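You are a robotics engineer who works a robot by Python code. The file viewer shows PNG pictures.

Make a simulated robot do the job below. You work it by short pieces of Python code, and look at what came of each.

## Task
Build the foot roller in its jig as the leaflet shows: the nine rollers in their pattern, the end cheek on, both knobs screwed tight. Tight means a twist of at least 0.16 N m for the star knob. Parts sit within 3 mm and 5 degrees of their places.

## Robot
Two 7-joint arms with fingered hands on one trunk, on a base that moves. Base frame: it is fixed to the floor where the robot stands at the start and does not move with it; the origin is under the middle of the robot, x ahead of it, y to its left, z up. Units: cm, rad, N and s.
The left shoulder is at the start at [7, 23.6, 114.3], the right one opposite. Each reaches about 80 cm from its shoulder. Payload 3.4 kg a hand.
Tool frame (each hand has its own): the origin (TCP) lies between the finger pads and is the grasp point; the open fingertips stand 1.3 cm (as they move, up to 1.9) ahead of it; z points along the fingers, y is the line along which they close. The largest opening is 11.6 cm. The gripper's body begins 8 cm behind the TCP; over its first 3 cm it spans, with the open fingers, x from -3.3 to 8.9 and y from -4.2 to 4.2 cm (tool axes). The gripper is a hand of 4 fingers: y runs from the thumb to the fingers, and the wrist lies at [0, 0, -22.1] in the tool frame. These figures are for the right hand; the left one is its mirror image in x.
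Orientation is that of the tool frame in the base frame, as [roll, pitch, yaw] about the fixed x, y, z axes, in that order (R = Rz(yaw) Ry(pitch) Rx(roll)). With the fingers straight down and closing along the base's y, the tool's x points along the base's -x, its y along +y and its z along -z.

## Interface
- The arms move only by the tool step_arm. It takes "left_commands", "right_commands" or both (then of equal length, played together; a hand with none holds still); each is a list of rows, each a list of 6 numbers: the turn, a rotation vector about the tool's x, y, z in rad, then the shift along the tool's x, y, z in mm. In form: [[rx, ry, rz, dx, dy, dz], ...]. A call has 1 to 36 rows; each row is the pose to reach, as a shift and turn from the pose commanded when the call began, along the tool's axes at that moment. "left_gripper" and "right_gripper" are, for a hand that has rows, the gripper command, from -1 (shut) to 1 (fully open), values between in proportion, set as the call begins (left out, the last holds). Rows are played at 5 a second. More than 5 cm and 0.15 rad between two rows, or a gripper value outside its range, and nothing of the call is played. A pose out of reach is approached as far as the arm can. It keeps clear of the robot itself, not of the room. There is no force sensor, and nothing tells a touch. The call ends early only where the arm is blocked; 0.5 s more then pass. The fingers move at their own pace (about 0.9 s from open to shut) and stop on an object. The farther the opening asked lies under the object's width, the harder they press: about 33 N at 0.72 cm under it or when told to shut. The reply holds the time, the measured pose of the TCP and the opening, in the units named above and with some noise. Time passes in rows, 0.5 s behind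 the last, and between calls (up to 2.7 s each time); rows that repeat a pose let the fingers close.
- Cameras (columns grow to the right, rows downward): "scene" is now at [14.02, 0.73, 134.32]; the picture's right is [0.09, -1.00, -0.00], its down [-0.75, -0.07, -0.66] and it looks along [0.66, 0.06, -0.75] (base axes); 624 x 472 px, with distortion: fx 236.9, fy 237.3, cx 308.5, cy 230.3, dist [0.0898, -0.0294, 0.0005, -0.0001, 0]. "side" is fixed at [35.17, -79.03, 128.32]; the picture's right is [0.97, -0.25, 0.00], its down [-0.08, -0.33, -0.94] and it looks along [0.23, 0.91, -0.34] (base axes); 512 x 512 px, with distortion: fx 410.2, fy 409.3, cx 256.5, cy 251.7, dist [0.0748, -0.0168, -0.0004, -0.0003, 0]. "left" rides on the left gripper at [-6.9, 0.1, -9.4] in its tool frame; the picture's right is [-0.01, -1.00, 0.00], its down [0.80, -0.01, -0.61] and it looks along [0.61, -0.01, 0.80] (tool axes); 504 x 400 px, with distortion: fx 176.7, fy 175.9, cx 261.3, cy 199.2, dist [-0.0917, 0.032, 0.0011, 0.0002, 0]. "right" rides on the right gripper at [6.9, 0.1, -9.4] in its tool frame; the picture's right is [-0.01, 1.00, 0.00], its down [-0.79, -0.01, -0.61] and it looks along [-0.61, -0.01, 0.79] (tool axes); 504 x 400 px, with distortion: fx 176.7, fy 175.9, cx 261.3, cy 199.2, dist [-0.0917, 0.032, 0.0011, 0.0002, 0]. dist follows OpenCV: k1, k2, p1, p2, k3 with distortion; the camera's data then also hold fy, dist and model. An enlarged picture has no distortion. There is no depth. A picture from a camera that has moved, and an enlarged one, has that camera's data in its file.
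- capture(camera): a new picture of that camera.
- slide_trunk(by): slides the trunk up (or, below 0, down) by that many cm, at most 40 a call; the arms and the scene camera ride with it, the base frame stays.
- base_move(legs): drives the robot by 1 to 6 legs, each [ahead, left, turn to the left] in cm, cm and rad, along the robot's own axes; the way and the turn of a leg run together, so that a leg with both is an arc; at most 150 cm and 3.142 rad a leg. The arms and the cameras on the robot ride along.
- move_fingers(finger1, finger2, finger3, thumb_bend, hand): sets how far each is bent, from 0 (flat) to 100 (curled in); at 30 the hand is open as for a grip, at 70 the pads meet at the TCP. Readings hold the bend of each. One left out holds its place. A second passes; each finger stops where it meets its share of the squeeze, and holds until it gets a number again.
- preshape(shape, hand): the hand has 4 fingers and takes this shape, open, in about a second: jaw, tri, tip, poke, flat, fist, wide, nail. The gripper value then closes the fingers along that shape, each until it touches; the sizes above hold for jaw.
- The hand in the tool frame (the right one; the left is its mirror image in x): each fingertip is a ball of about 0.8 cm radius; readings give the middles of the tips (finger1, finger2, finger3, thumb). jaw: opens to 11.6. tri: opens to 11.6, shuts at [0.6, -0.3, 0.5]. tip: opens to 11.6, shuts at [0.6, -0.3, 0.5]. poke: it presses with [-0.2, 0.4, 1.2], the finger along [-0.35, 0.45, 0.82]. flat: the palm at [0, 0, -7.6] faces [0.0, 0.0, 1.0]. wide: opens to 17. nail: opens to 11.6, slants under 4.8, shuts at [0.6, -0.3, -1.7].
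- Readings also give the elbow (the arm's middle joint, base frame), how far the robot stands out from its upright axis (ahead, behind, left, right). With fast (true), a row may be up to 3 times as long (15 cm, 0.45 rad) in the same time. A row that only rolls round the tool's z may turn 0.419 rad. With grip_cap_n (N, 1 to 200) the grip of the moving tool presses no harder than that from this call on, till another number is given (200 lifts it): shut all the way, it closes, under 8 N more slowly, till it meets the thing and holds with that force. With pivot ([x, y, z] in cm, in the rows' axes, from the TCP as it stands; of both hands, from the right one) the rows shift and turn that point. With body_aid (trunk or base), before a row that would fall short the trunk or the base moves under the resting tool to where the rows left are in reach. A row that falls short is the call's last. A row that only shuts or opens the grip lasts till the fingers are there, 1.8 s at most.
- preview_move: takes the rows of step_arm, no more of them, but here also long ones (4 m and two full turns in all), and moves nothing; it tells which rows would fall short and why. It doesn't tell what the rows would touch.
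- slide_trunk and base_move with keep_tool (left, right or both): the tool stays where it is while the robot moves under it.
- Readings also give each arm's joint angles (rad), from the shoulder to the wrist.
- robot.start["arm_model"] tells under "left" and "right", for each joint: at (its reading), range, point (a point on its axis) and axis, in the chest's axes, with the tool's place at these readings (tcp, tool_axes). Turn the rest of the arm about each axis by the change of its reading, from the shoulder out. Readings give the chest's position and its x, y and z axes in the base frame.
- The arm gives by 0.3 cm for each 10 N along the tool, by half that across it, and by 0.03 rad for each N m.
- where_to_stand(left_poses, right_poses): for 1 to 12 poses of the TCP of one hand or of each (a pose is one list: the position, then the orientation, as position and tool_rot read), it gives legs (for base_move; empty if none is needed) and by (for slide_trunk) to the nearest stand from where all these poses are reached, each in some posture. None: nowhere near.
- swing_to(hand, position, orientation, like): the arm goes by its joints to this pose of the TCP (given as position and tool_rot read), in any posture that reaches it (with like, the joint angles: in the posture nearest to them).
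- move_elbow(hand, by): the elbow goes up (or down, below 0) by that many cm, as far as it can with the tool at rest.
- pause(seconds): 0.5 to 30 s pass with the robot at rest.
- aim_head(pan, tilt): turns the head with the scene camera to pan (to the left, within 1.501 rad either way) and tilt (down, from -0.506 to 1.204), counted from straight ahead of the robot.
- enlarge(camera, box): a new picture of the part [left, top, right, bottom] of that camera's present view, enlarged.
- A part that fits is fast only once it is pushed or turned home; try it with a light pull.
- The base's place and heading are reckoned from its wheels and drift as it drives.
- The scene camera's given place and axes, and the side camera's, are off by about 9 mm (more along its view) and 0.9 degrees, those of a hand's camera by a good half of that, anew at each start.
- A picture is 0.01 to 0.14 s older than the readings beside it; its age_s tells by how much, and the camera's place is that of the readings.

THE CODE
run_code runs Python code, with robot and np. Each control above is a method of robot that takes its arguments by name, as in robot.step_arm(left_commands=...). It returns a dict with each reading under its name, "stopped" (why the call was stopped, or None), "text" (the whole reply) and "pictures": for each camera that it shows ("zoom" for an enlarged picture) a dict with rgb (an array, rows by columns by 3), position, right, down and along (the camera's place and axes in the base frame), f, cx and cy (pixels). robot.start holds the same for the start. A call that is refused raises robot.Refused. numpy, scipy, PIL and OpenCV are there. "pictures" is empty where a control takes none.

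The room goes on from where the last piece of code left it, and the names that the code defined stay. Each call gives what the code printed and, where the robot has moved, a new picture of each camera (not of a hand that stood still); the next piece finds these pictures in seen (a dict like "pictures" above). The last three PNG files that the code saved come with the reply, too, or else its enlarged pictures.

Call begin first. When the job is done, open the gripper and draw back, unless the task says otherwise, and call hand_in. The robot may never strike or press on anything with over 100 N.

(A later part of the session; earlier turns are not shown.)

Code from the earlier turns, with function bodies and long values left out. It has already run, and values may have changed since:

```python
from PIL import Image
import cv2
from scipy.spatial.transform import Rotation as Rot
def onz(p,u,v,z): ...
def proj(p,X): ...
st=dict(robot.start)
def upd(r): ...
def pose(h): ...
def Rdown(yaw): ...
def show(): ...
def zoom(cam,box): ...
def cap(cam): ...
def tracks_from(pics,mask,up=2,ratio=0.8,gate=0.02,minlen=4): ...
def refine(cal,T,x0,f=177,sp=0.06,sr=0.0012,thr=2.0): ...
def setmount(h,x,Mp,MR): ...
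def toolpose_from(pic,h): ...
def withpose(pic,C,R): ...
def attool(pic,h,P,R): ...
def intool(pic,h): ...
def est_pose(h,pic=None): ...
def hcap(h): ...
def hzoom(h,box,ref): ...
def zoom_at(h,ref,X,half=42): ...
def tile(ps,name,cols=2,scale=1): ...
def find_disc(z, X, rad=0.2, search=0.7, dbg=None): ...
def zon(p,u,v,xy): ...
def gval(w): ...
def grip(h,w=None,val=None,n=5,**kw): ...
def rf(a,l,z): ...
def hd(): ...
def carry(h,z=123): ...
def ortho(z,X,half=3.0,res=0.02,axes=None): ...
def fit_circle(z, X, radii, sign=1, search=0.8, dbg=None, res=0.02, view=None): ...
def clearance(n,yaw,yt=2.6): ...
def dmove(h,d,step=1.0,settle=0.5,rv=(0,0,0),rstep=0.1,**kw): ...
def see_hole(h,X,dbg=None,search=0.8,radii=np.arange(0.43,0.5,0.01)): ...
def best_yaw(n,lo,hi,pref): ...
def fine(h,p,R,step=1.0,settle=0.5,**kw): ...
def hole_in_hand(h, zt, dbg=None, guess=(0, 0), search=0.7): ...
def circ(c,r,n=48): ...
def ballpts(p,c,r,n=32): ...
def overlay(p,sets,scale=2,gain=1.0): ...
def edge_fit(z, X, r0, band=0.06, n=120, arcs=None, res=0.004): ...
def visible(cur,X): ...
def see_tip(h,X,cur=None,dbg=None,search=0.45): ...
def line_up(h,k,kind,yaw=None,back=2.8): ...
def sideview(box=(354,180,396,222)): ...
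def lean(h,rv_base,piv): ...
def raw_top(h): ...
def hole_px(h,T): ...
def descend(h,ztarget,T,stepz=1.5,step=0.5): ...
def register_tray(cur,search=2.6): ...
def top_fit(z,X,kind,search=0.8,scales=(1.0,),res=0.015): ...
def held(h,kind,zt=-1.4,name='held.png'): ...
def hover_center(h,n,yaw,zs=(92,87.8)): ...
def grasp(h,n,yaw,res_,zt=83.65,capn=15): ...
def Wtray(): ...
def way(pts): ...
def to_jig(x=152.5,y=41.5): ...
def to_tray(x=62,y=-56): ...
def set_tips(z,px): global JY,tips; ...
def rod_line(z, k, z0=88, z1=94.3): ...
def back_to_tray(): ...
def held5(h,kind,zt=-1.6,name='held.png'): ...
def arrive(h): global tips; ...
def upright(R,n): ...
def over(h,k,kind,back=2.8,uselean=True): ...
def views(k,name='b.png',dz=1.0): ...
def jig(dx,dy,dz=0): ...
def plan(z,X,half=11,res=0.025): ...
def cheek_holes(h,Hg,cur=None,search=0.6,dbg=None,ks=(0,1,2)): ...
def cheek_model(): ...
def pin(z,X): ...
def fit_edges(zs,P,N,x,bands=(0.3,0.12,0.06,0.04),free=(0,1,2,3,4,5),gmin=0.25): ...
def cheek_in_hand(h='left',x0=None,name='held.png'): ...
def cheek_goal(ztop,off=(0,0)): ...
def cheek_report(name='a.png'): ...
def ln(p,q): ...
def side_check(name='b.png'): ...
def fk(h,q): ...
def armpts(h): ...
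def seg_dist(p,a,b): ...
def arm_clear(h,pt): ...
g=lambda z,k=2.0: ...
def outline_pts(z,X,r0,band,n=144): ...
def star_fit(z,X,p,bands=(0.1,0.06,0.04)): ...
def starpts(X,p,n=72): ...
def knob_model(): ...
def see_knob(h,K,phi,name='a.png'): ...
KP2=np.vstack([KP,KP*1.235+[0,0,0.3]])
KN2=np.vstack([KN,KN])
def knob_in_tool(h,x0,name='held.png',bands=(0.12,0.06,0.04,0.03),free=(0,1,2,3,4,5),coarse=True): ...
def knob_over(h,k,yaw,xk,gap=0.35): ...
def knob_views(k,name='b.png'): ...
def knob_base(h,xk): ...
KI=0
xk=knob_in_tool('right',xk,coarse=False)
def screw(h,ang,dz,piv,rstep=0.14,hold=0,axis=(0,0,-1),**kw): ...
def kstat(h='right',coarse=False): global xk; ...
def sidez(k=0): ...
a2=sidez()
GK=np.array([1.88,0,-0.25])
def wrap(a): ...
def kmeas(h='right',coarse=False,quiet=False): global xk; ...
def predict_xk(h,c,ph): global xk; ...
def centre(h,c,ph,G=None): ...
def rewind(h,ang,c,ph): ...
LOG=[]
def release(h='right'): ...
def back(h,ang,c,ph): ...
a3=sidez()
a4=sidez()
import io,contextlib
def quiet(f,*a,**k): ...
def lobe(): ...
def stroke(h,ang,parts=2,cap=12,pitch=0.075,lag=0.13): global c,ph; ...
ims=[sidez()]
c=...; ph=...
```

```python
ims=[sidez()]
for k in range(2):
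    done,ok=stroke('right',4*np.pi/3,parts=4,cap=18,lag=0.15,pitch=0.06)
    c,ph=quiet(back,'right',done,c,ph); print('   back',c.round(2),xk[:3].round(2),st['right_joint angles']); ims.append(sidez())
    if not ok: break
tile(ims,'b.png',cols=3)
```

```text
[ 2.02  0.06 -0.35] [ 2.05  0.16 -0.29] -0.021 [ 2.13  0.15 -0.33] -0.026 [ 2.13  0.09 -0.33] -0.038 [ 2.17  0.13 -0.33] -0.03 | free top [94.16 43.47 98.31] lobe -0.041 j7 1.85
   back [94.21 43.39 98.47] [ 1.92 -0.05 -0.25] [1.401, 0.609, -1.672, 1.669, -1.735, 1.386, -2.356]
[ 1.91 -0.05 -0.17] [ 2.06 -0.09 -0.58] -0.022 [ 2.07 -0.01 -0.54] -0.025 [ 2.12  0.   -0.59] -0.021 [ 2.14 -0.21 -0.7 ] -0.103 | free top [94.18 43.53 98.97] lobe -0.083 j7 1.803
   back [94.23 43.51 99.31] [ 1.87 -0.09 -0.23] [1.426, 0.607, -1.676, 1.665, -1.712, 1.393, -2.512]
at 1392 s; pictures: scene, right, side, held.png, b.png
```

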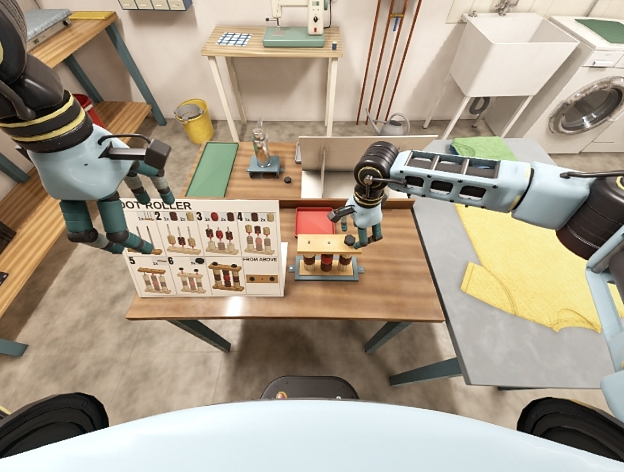

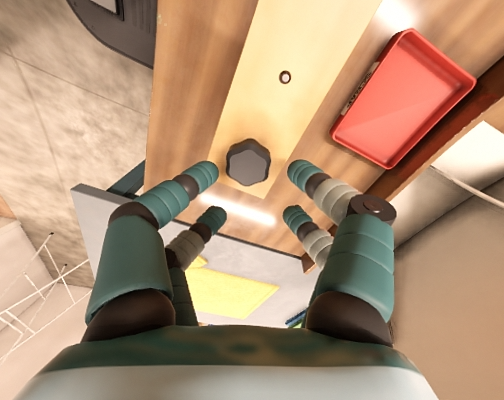

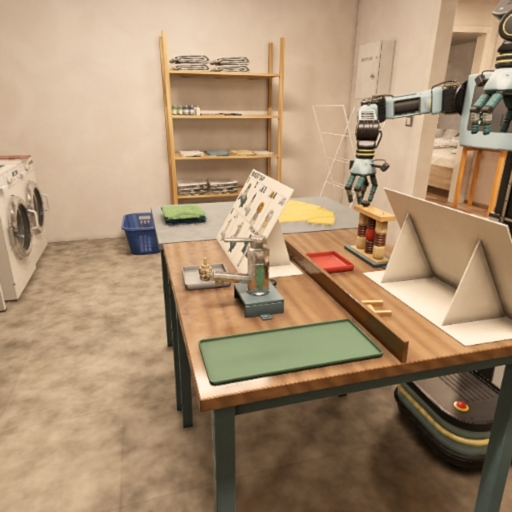

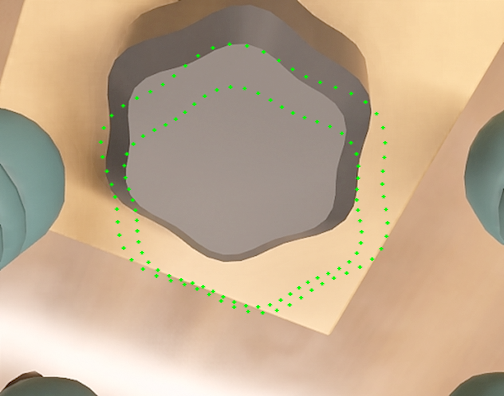

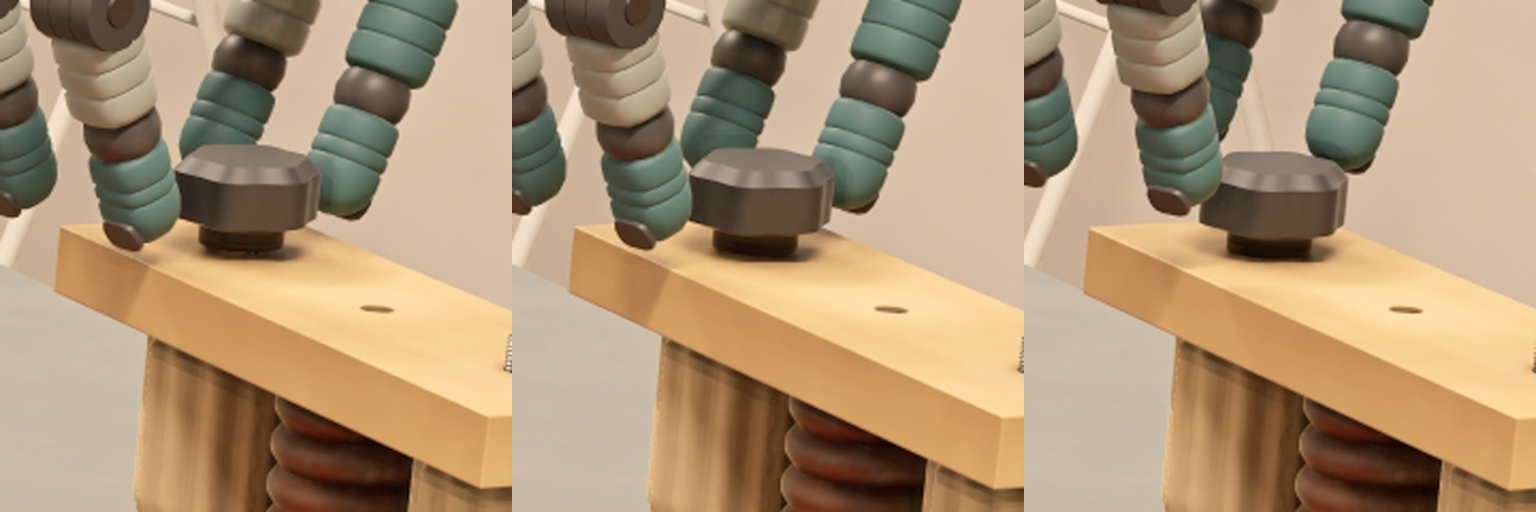

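```python
KC=np.array([94.42,43.66,98.2])
def kmeas(h='right',coarse=False,need=190):
    global xk,NFIT
    pic=cap(h); P,R=est_pose(h,pic); t=intool(pic,h)
    def prior(c,lob):
        M=R.T@Rdown(st[h+'_tool_rot'][2])@Rot.from_rotvec([0,0,lob]).as_matrix()
        return np.r_[R.T@(c-P),Rot.from_matrix(M).as_rotvec()]
    p0=prior(KC,lobe()); z=zoom_at(h,t,p0[:3],half=42); zz=dict(z); zz['rgb']=np.clip(255*(np.asarray(z['rgb'])/255.)**(1/1.6),0,255)
    starts=[np.r_[xk[:3],p0[3:]],p0]+[prior(KC+d,l) for l in (lobe(),0,-0.2,-0.4,0.2,0.4) for d in ([0,0,0],[.15,0,0],[-.15,0,0],[0,.15,0],[0,-.15,0],[0,0,.15],[0,0,-.15])]
    best=None
    for s in starts:
        try:
            x,n,m=fit_edges([zz],KP2,KN2,s,bands=(0.12,0.06),free=(0,1,2,5)); x,n,m=fit_edges([zz],KP2,KN2,x,bands=(0.06,0.04,0.03),free=(0,1,2,3,4,5))
        except Exception as e: continue
        if best is None or n>best[1]: best=(x,n,m)
        if n>=need: break
    x,n,m=best; NFIT=n; A=Rot.from_rotvec(x[3:]).as_matrix()
    Image.fromarray(overlay(zz,[KP2[::2]@A.T+x[:3]],scale=1)).save('held.png')
    if n<150: raise RuntimeError('poor fit %d'%n)
    xk=x; A=R@A; c=P+R@xk[:3]; ph=np.arctan2(A[1,0],A[0,0])
    print('knob',xk[:3].round(2),'lobe %.3f'%lobe(),'n',n,'top',c,'yaw %.3f'%ph,'axis',A[:,2].round(3),'toolz %.2f'%P[2],'j7 %.2f'%st[h+'_joint angles'][6]); return c,ph
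c,ph=kmeas()
centre('right',c,ph); predict_xk('right',c,ph); c,ph=kmeas(); knob_views(0)
```

```text
knob [ 1.9  -0.26  0.78] lobe 0.156 n 238 top [94.39 43.58 98.29] yaw -1.106 axis [-0.  0. -1.] toolz 99.07 j7 -2.51
knob [ 1.84 -0.04 -0.27] lobe 0.002 n 238 top [94.44 43.61 98.16] yaw -1.107 axis [-0.  0. -1.] toolz 97.89 j7 -2.35
at 1393 s; pictures: scene, right, side, held.png, b.png
```

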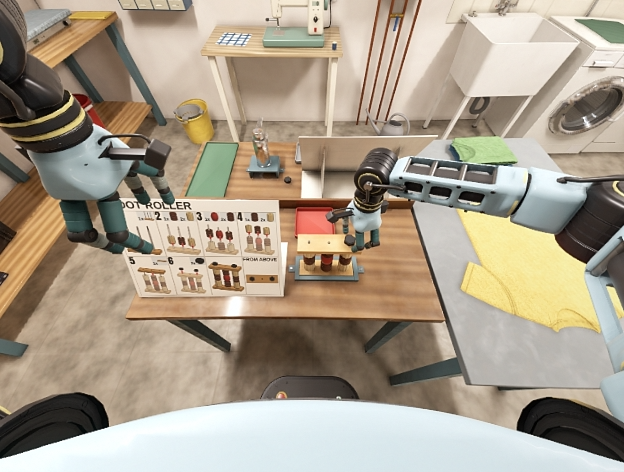

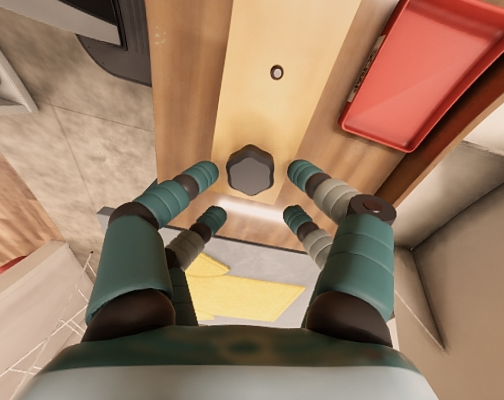

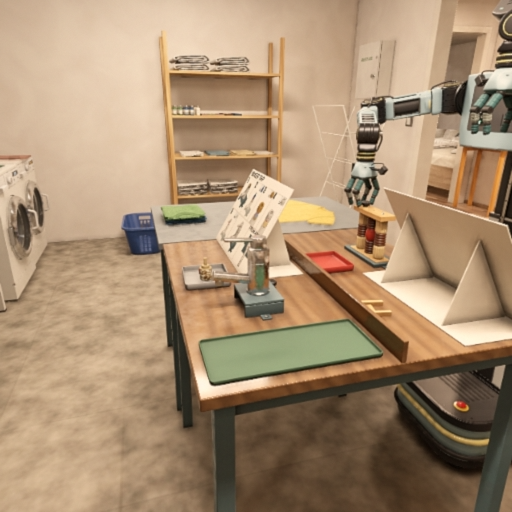

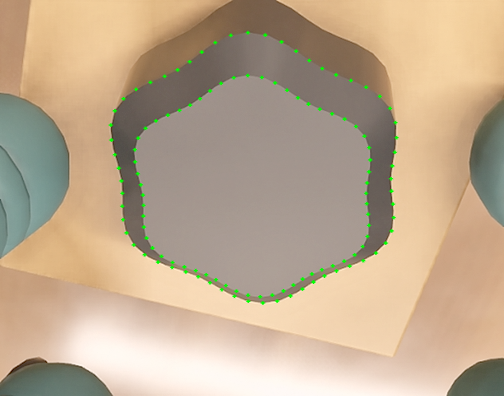

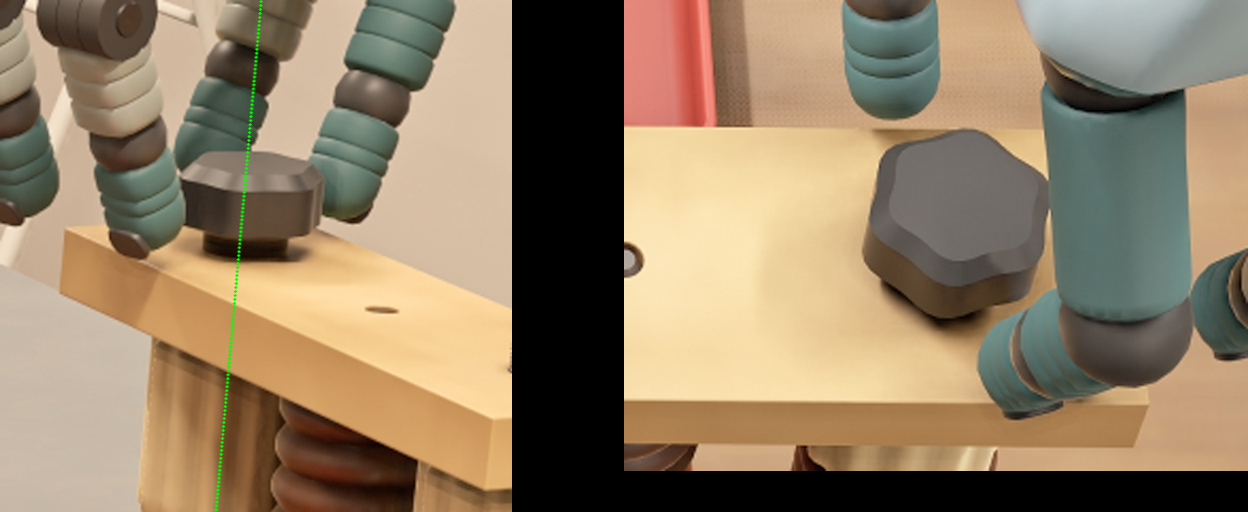

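```python
GK=np.array([1.85,0,-0.18])
centre('right',c,ph); predict_xk('right',c,ph); c,ph=kmeas()
ims=[sidez()]
for k in range(2):
    done,ok=stroke('right',4*np.pi/3,parts=6,cap=18,lag=0.12,pitch=0.03)
    c,ph=quiet(back,'right',done,c,ph); print('   back',done,c.round(2),xk[:3].round(2),NFIT,st['right_joint angles']); ims.append(sidez()); KC[2]=c[2]
    if not ok: break
tile(ims,'b.png',cols=3)
```

```text
knob [ 1.89 -0.05 -0.21] lobe 0.002 n 235 top [94.43 43.64 98.18] yaw -1.107 axis [-0.  0. -1.] toolz 97.98 j7 -2.35
[ 1.98 -0.   -0.28] [ 1.98  0.01 -0.27] -0.018 [ 2.01  0.03 -0.21] -0.022 [ 2.08  0.04 -0.22] -0.008 [ 2.11  0.04 -0.2 ] -0.017 [ 2.11  0.04 -0.19] -0.035 [ 2.11  0.03 -0.18] -0.09 | free top [94.45 43.56 98.17] lobe -0.105 j7 1.822
   back 4.1887902047863905 [94.39 43.68 98.09] [ 1.81  0.02 -0.21] 233 [1.41, 0.606, -1.7, 1.667, -1.733, 1.367, -2.445]
[ 1.81  0.03 -0.2 ] [ 1.76  0.03 -0.2 ] -0.269 | free top [94.48 43.68 98.2 ] lobe -0.292 j7 -1.724
   back 0.6981317007977318 [94.43 43.65 98.15] [ 1.87  0.03 -0.2 ] 234 [1.381, 0.628, -1.665, 1.695, -1.747, 1.389, -2.044]
at 1431 s; pictures: scene, right, side, held.png, b.png
```

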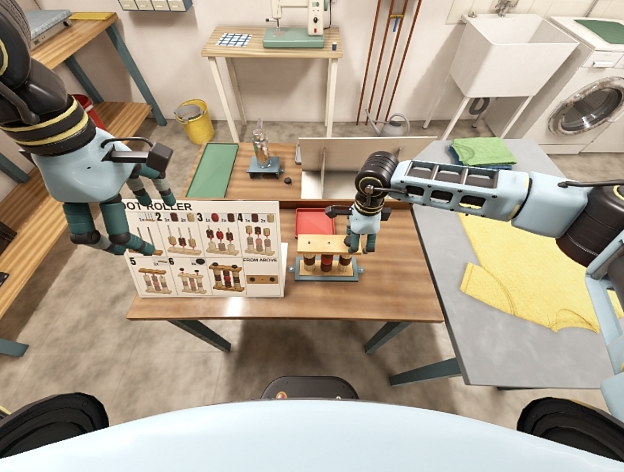

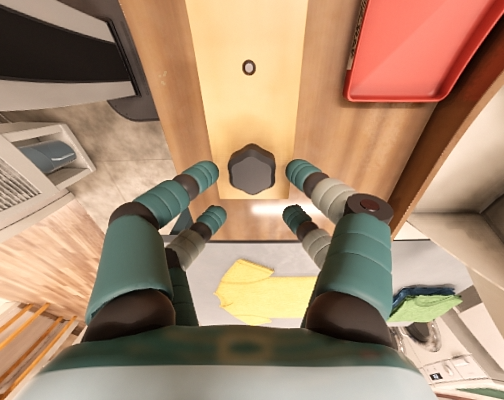

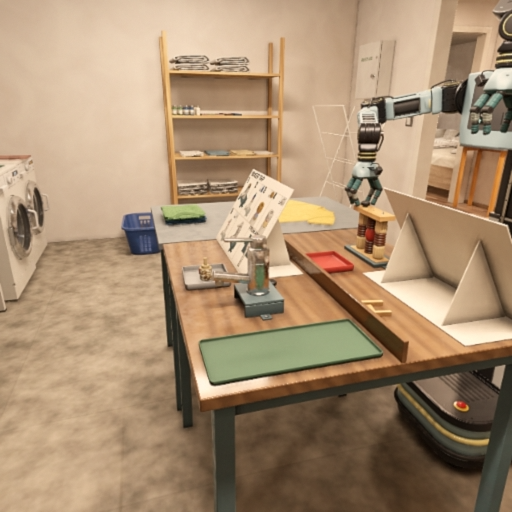

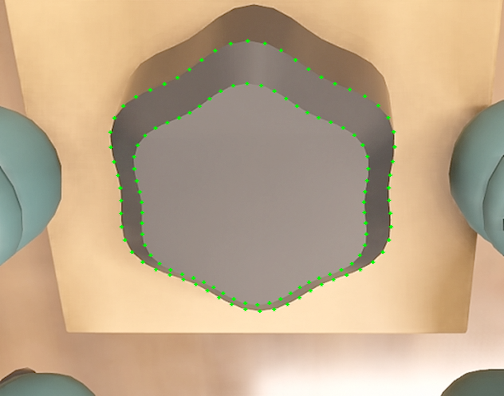

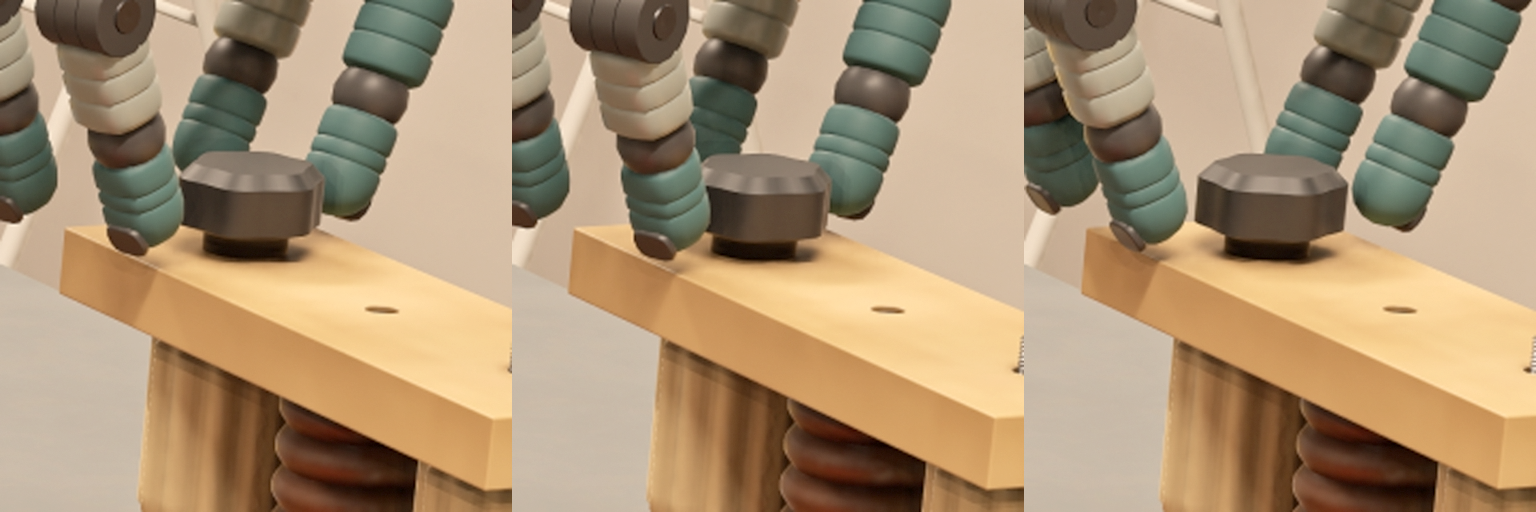

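```python
def avgread(h='right',n=4):
    Y=[];J=[]
    for i in range(n):
        upd(robot.pause(seconds=0.5)); Y.append(st[h+'_tool_rot'][2]); J.append(st[h+'_joint angles'][6])
    return np.array(Y),np.array(J)
Y0,J0=avgread(); print('free',Y0,J0); c,ph=kmeas(); ph0=ph
grip('right',val=-1,n=4,grip_cap_n=28); Y1,J1=avgread(); print('shut',Y1,J1); c,ph=kmeas()
tot=0
for i in range(4):
    r=screw('right',0.12,0,xk[:3],rstep=0.04); tot+=0.12
    Y,J=avgread(n=3); c,ph=kmeas(); print('cmd %.2f'%tot,'tool turned %.4f'%(Y1.mean()-Y.mean()),'j7 %.4f'%(J.mean()-J1.mean()),'knob turned %.3f'%(ph0-ph),st['right_fingertips'][0],st['right_fingertips'][3])
    if abs(lobe())>0.25: break
knob_views(0)
```

```text
free [-1.4 -1.4 -1.4 -1.4] [-2.04 -2.04 -2.04 -2.04]
knob [ 1.87  0.03 -0.2 ] lobe 0.007 n 237 top [94.43 43.65 98.14] yaw -1.410 axis [-0.  0. -1.] toolz 97.94 j7 -2.04
shut [-1.41 -1.4  -1.4  -1.4 ] [-2.04 -2.04 -2.04 -2.04]
knob [ 2.06  0.07 -0.32] lobe -0.002 n 214 top [94.35 43.51 98.35] yaw -1.402 axis [-0.  0. -1.] toolz 98.03 j7 -2.04
knob [ 2.12  0.05 -0.42] lobe -0.092 n 210 top [94.53 43.48 98.35] yaw -1.426 axis [-0.    0.01 -1.  ] toolz 97.93 j7 -1.92
cmd 0.12 tool turned 0.1145 j7 0.1200 knob turned 0.016 [1.9, 1.92, 0.33] [1.73, -1.9, 0.32]
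knob [ 2.2   0.03 -0.48] lobe -0.116 n 217 top [94.46 43.34 98.45] yaw -1.526 axis [-0.    0.02 -1.  ] toolz 97.96 j7 -1.78
cmd 0.24 tool turned 0.2375 j7 0.2580 knob turned 0.116 [1.84, 1.83, 0.38] [1.73, -1.9, 0.32]
knob [ 2.22  0.02 -0.5 ] lobe -0.130 n 217 top [94.44 43.38 98.46] yaw -1.629 axis [-0.    0.02 -1.  ] toolz 97.96 j7 -1.66
cmd 0.36 tool turned 0.3548 j7 0.3800 knob turned 0.219 [1.84, 1.83, 0.38] [1.73, -1.9, 0.32]
knob [ 2.25  0.02 -0.5 ] lobe -0.187 n 211 top [94.48 43.4  98.43] yaw -1.692 axis [-0.    0.02 -1.  ] toolz 97.92 j7 -1.53
cmd 0.48 tool turned 0.4755 j7 0.5100 knob turned 0.282 [1.84, 1.83, 0.38] [1.73, -1.9, 0.32]
at 1448 s; pictures: scene, right, side, held.png, b.png
```

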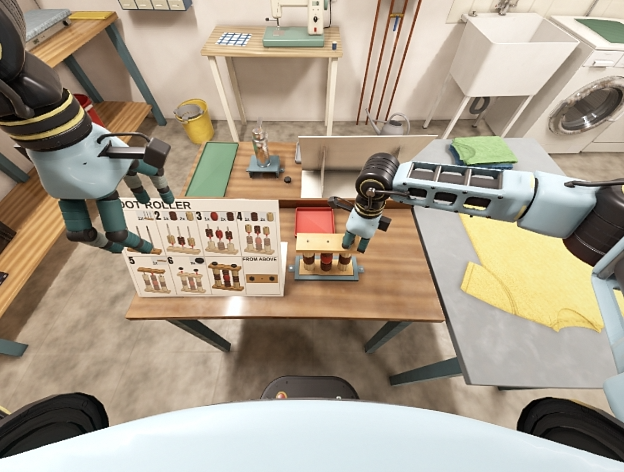

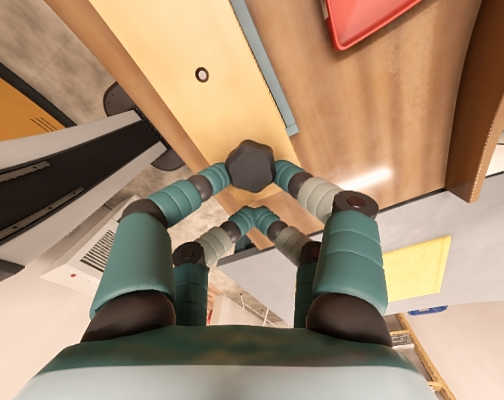

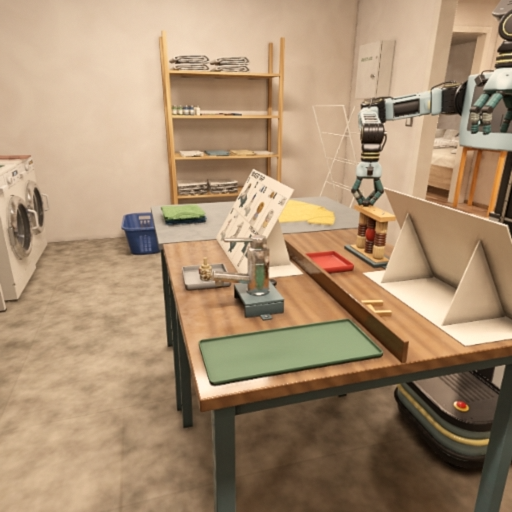

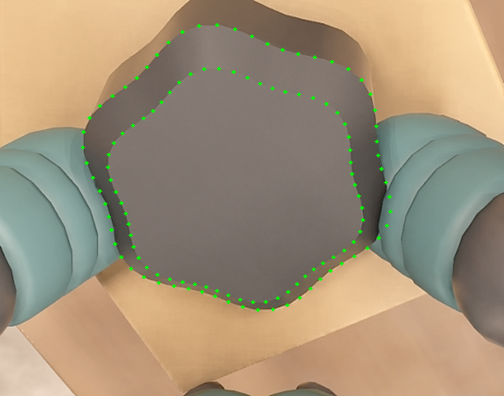

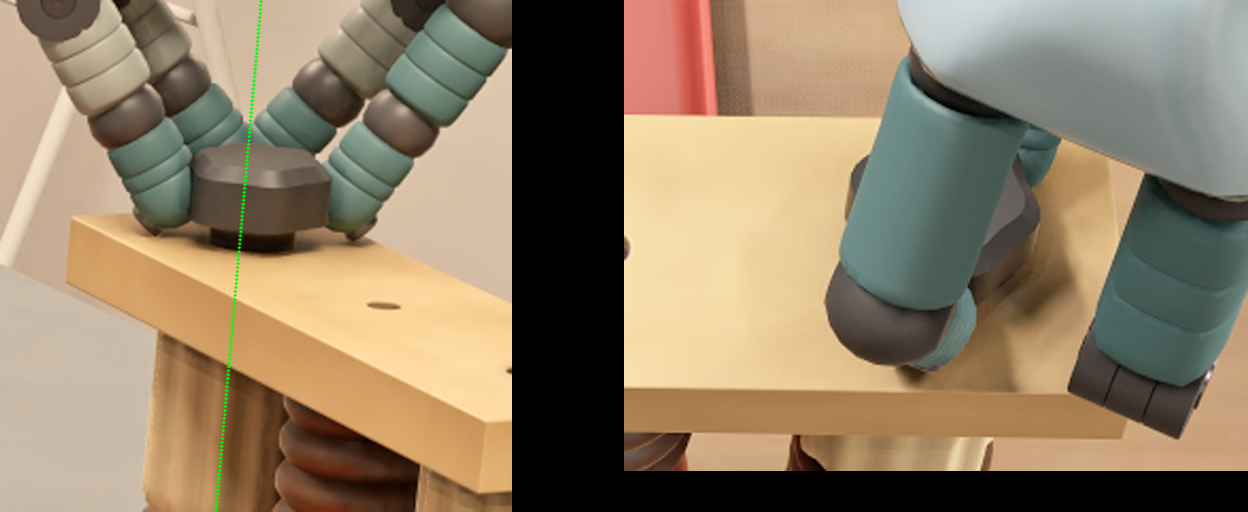

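```python
r=dmove('right',[0,0.1,-0.22],step=0.1); Y2,J2=avgread(n=4); c,ph=kmeas(); s1=sidez()
grip('right',w=4.2,n=4); Y3,J3=avgread(n=4); c,ph=kmeas(); print('yaw change on release %.4f'%(Y3.mean()-Y2.mean()),'j7 %.4f'%(J3.mean()-J2.mean()),'knob turned',ph0-ph)
np.set_printoptions(precision=3); print(Y2,Y3,J2,J3); np.set_printoptions(precision=2)
tile([s1,sidez()],'b.png')
```

```text
knob [ 2.23  0.04 -0.52] lobe -0.190 n 210 top [94.54 43.5  98.34] yaw -1.691 axis [ 0.    0.01 -1.  ] toolz 97.81 j7 -1.53
knob [ 1.92  0.17 -0.42] lobe -0.214 n 223 top [94.52 43.67 98.16] yaw -1.674 axis [-0.  0. -1.] toolz 97.74 j7 -1.52
yaw change on release -0.0075 j7 0.0120 knob turned 0.2643165533319467
[-1.88  -1.882 -1.882 -1.882] [-1.889 -1.889 -1.889 -1.889] [-1.534 -1.534 -1.534 -1.534] [-1.522 -1.522 -1.522 -1.522]
at 1455 s; pictures: scene, right, side, held.png, b.png
```

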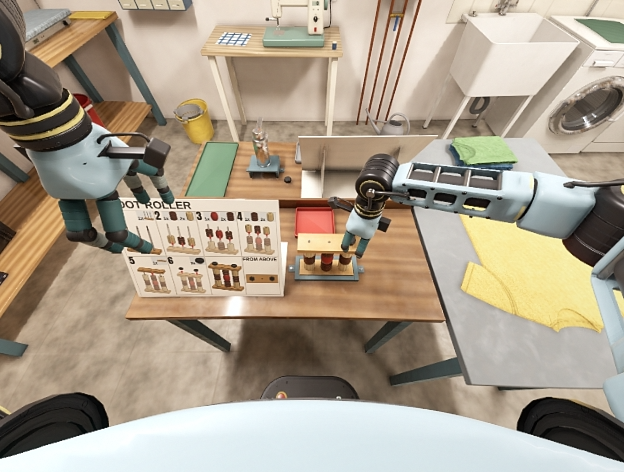

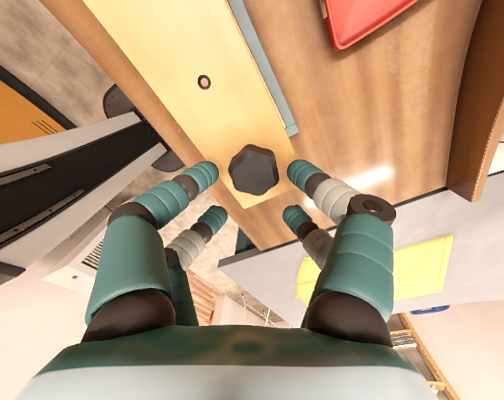

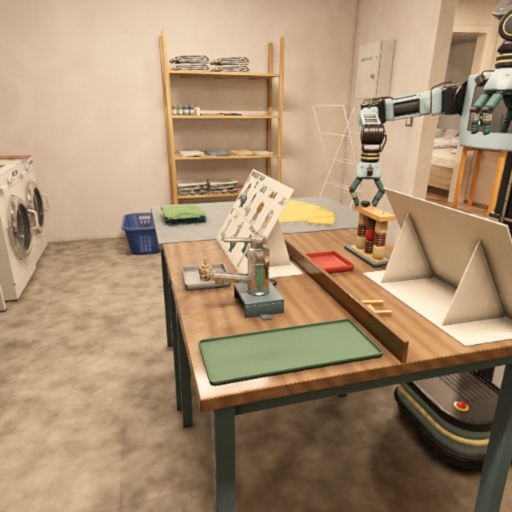

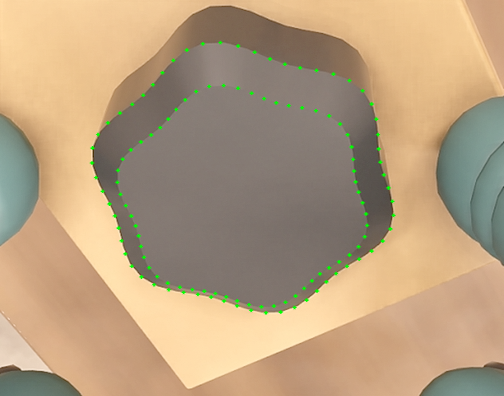

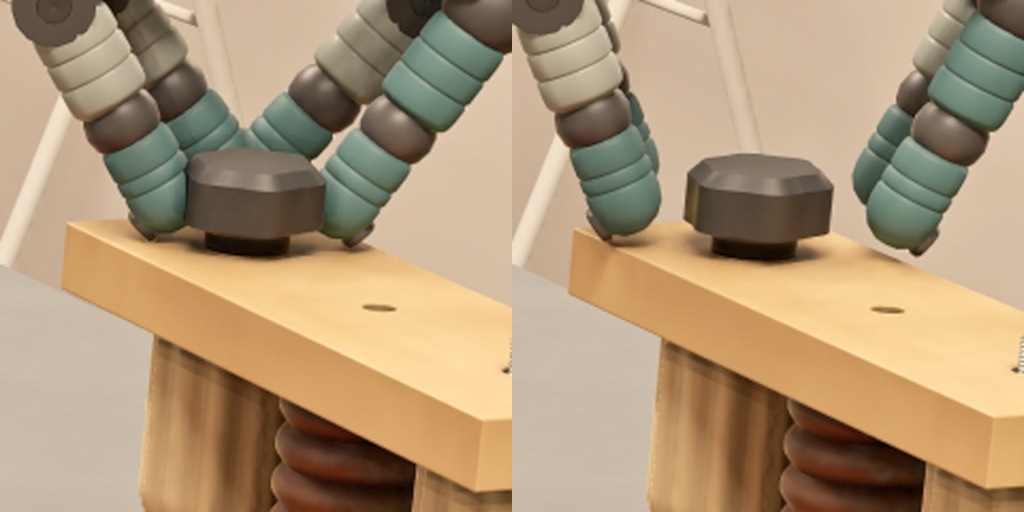

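```python
def tighten(h='right',cap=33,nmax=5,stepa=0.1,maxlag=0.27,G=(1.8,0,-0.15)):
    global c,ph
    c,ph=quiet(kmeas,h); centre(h,c,ph,np.array(G)); predict_xk(h,c,ph); c,ph=kmeas(h); ph0=ph; z0=c[2]; c0=c.copy()
    P,R=pose(h); t=R.T@np.array([0,0,-1.5])
    upd(robot.step_arm(**{h+'_commands':[[0,0,0,0,0,0]]*2+[list(map(float,np.r_[0,0,0,t*f])) for f in (0.5,1,1)],h+'_gripper':-1},grip_cap_n=cap))
    Y1,J1=avgread(h,2); c,ph=kmeas(h); tot=0; last=0
    for i in range(nmax):
        dz=-np.clip(c[2]-z0,0,0.08) if c[2]-z0>0.08 else 0
        r=screw(h,stepa,dz,xk[:3],rstep=0.04); tot+=stepa
        Y,J=avgread(h,2); c,ph=kmeas(h); kt=wrap(ph0-ph); print('   cmd %.2f'%tot,'tool turned %.4f'%wrap(Y1.mean()-Y.mean()),'knob turned %.3f'%kt)
        if abs(lobe())>maxlag: break
    Y2,J2=avgread(h,2); s1=sidez(KI)
    grip(h,w=4.2,n=4); Y3,J3=avgread(h,3); c,ph=kmeas(h); print('yaw change on release %.4f'%(Y3.mean()-Y2.mean()),'j7 %.4f'%(J3.mean()-J2.mean()),'knob turned %.3f'%wrap(ph0-ph))
    tile([s1,sidez(KI)],'b.png')
tighten()
```

```text
knob [ 1.81  0.02 -0.1 ] lobe 0.002 n 230 top [94.36 43.67 98.12] yaw -1.676 axis [ 0.  0. -1.] toolz 98.01 j7 -1.75
knob [ 2.06  0.1  -0.46] lobe -0.006 n 215 top [94.28 43.59 98.37] yaw -1.670 axis [ 0.01  0.01 -1.  ] toolz 97.91 j7 -1.75
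knob [ 2.18  0.09 -0.54] lobe -0.084 n 215 top [94.38 43.43 98.38] yaw -1.684 axis [ 0.01  0.02 -1.  ] toolz 97.85 j7 -1.65
   cmd 0.10 tool turned 0.0930 knob turned 0.008
knob [ 2.23  0.07 -0.57] lobe -0.109 n 223 top [94.35 43.41 98.33] yaw -1.751 axis [ 0.01  0.01 -1.  ] toolz 97.76 j7 -1.55
   cmd 0.20 tool turned 0.1840 knob turned 0.074
knob [ 2.19  0.03 -0.57] lobe -0.134 n 212 top [94.4  43.51 98.4 ] yaw -1.836 axis [ 0.    0.01 -1.  ] toolz 97.84 j7 -1.44
   cmd 0.30 tool turned 0.2930 knob turned 0.160
knob [ 2.21  0.02 -0.59] lobe -0.135 n 208 top [94.33 43.57 98.28] yaw -1.924 axis [ 0.    0.01 -1.  ] toolz 97.69 j7 -1.34
   cmd 0.40 tool turned 0.3830 knob turned 0.247
knob [ 2.21 -0.03 -0.6 ] lobe -0.151 n 203 top [94.44 43.59 98.26] yaw -2.009 axis [ 0.    0.01 -1.  ] toolz 97.67 j7 -1.24
   cmd 0.50 tool turned 0.4850 knob turned 0.333
knob [ 1.76 -0.   -0.54] lobe -0.179 n 221 top [94.56 43.69 98.18] yaw -1.998 axis [-0.  0. -1.] toolz 97.64 j7 -1.22
yaw change on release -0.0150 j7 0.0223 knob turned 0.321
at 1475 s; pictures: scene, right, side, held.png, b.png
```

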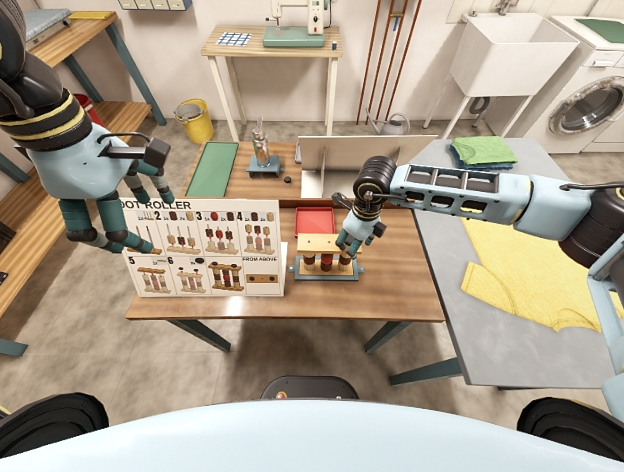

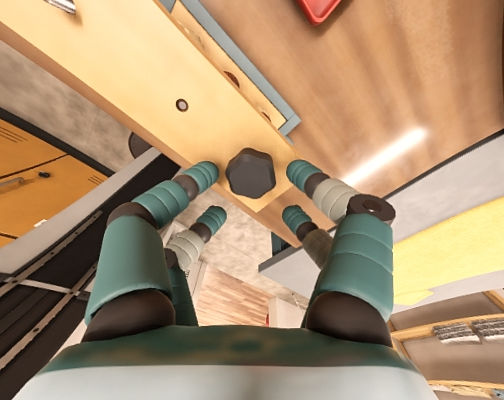

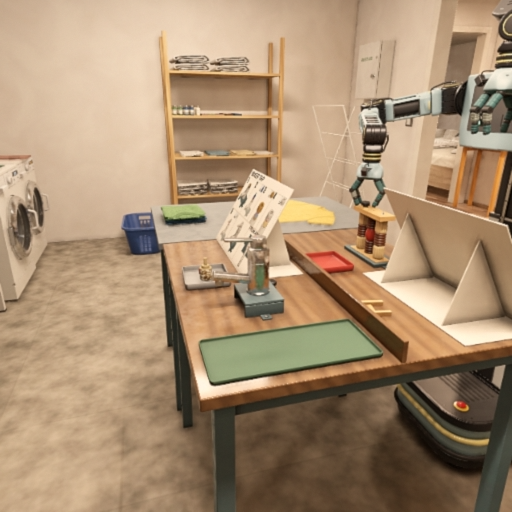

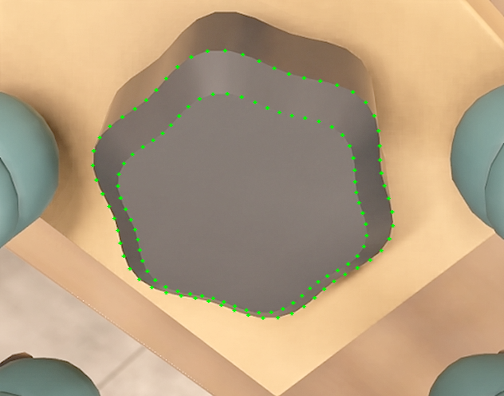

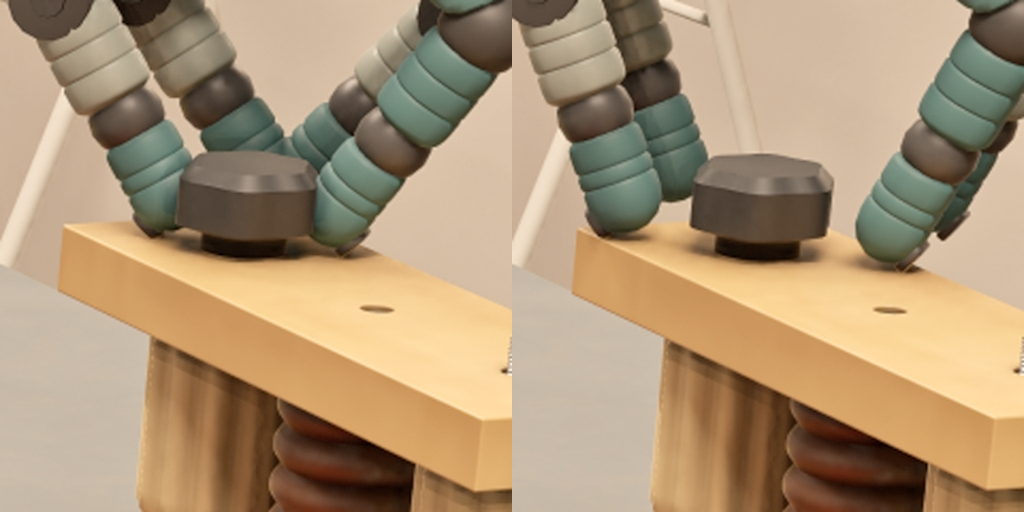

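```python
K1=(c.copy(),ph)
r=dmove('right',[0,0,0.6],step=0.3); r=dmove('right',[0,0,7],step=1.5)
show()
sc=cap('scene'); z1=zoom('scene',[240,110,340,200]); z2=zoom('side',[335,190,420,275]); tile([g(z1,1.2),g(z2,1.2)],'b.png')
```

```text
clock 1478.8
left_position [113.24, 12.01, 122.94]
left_tool_rot [3.138, -0.003, -1.4]
left_grip_width 6.95
left_joint angles [2.557, 1.182, -2.086, 2.253, -1.052, 1.681, -2.136]
left_elbow [135.64, -8.22, 140.71]
right_position [95.67, 45.1, 105.12]
right_tool_rot [-3.14, -0.002, -2.173]
right_grip_width 4.15
right_joint angles [1.487, 0.667, -1.571, 1.822, -1.649, 1.534, -1.206]
right_elbow [105.83, 73.86, 128.45]
robot x, y, heading [142.49, 41.34, -2.962]
stands out [52.8, 26.3, 55.0, 44.3]
chest position [141.85, 41.35, 130.69]
trunk travel left (down, up) [-81.4, 12.6]
at 1479 s; pictures: scene, right, side, b.png
```

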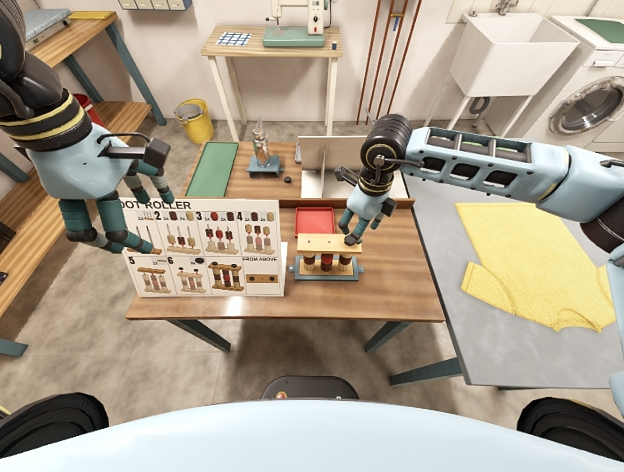

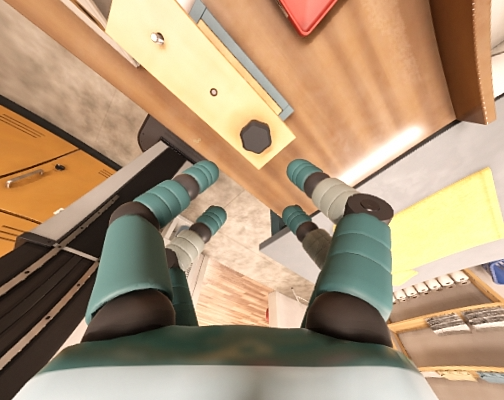

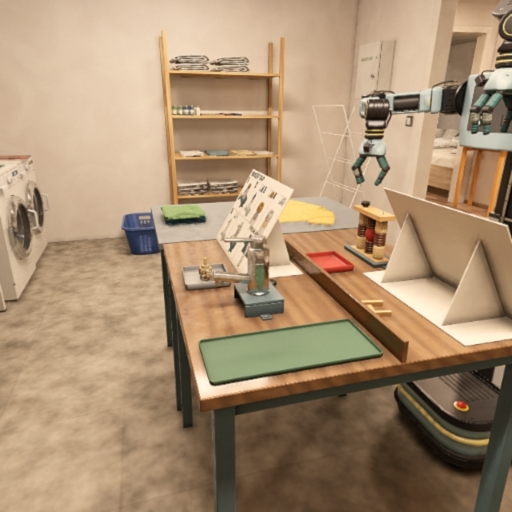

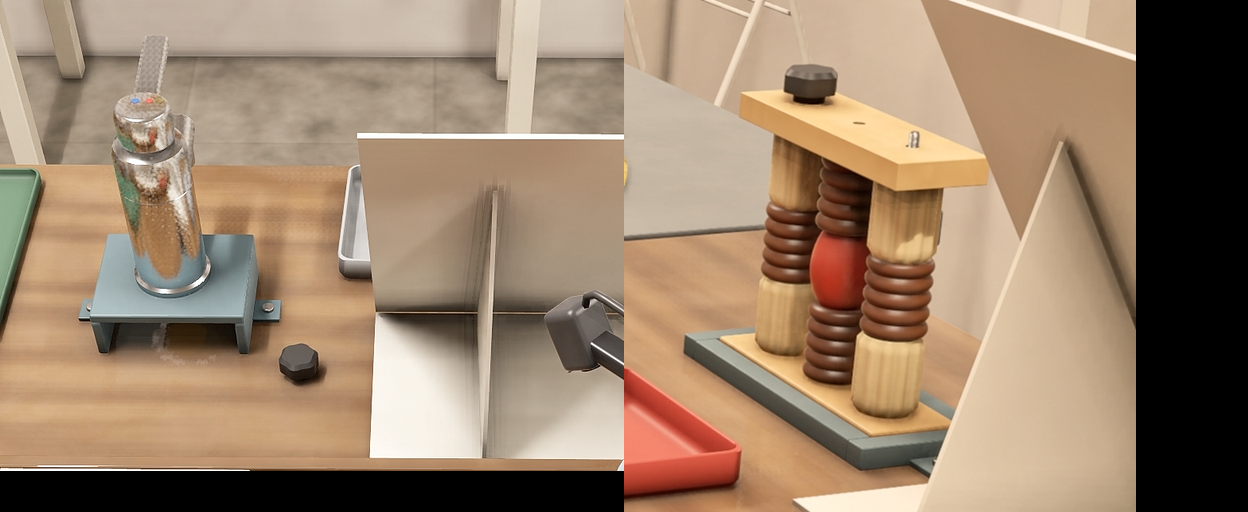

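```python
carry('right'); carry('left')
def setW(th,orig,cur):
    global WW
    M=np.array([[np.cos(th),-np.sin(th)],[np.sin(th),np.cos(th)]]); WW=(M,np.array(cur[:2])-M@np.array(orig[:2]),th)
def Wtray(): return WW
sc=cap('scene'); z=zoom('scene',[270,165,306,195]); 
print(onz(sc,288,179.3,81.8))
setW(0.17,(64,22),(58.9,16.7))
def draw_map(sc,name='a.png'):
    M,t,th=WW; im=np.asarray(sc['rgb']).copy(); im=cv2.resize(im,None,fx=2,fy=2)
    def line(a,b,z,col):
        for s in np.linspace(0,1,40):
            p=M@(np.array(a)*(1-s)+np.array(b)*s)+t; X=np.r_[p,z]
            if (X-sc['position'])@sc['along']<5: continue
            u,v=proj(sc,X); 
            if abs(u)<2000 and abs(v)<2000: cv2.circle(im,(int(u*2),int(v*2)),2,col,-1)
    for a,b in [((41,-19),(41,68)),((41,68),(122,68)),((122,68),(122,-19)),((122,-19),(41,-19))]: line(a,b,80,(0,255,0))
    for a,b in [((152,41),(162,-62)),((162,-62),(0,-62)),((0,-62),(0,20))]: line(a,b,0,(255,0,255))
    Image.fromarray(im).save(name)
draw_map(sc)
s0=robot.start['pictures']['scene']; Image.fromarray(cv2.resize(np.asarray(s0['rgb']),None,fx=2,fy=2)).save('b.png'); show()
```

```text
[57.42 17.88 81.8 ]
clock 1487.3
left_position [108.68, 19.81, 122.9]
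left_tool_rot [-3.141, 0.001, -1.388]
left_grip_width 6.95
left_joint angles [2.443, 0.822, -2.021, 2.098, -0.97, 1.501, -2.014]
left_elbow [128.66, -3.3, 145.47]
right_position [103.29, 49.63, 122.83]
right_tool_rot [-3.14, 0.002, 1.747]
right_grip_width 4.15
right_joint angles [1.984, 0.855, -1.529, 2.089, -1.157, 1.735, 1.272]
right_elbow [109.99, 78.92, 138.75]
robot x, y, heading [142.49, 41.35, -2.962]
stands out [43.6, 26.3, 49.0, 48.5]
chest position [141.92, 41.4, 130.56]
trunk travel left (down, up) [-81.4, 12.6]
at 1487 s; pictures: scene, right, left, side, a.png, b.png
```

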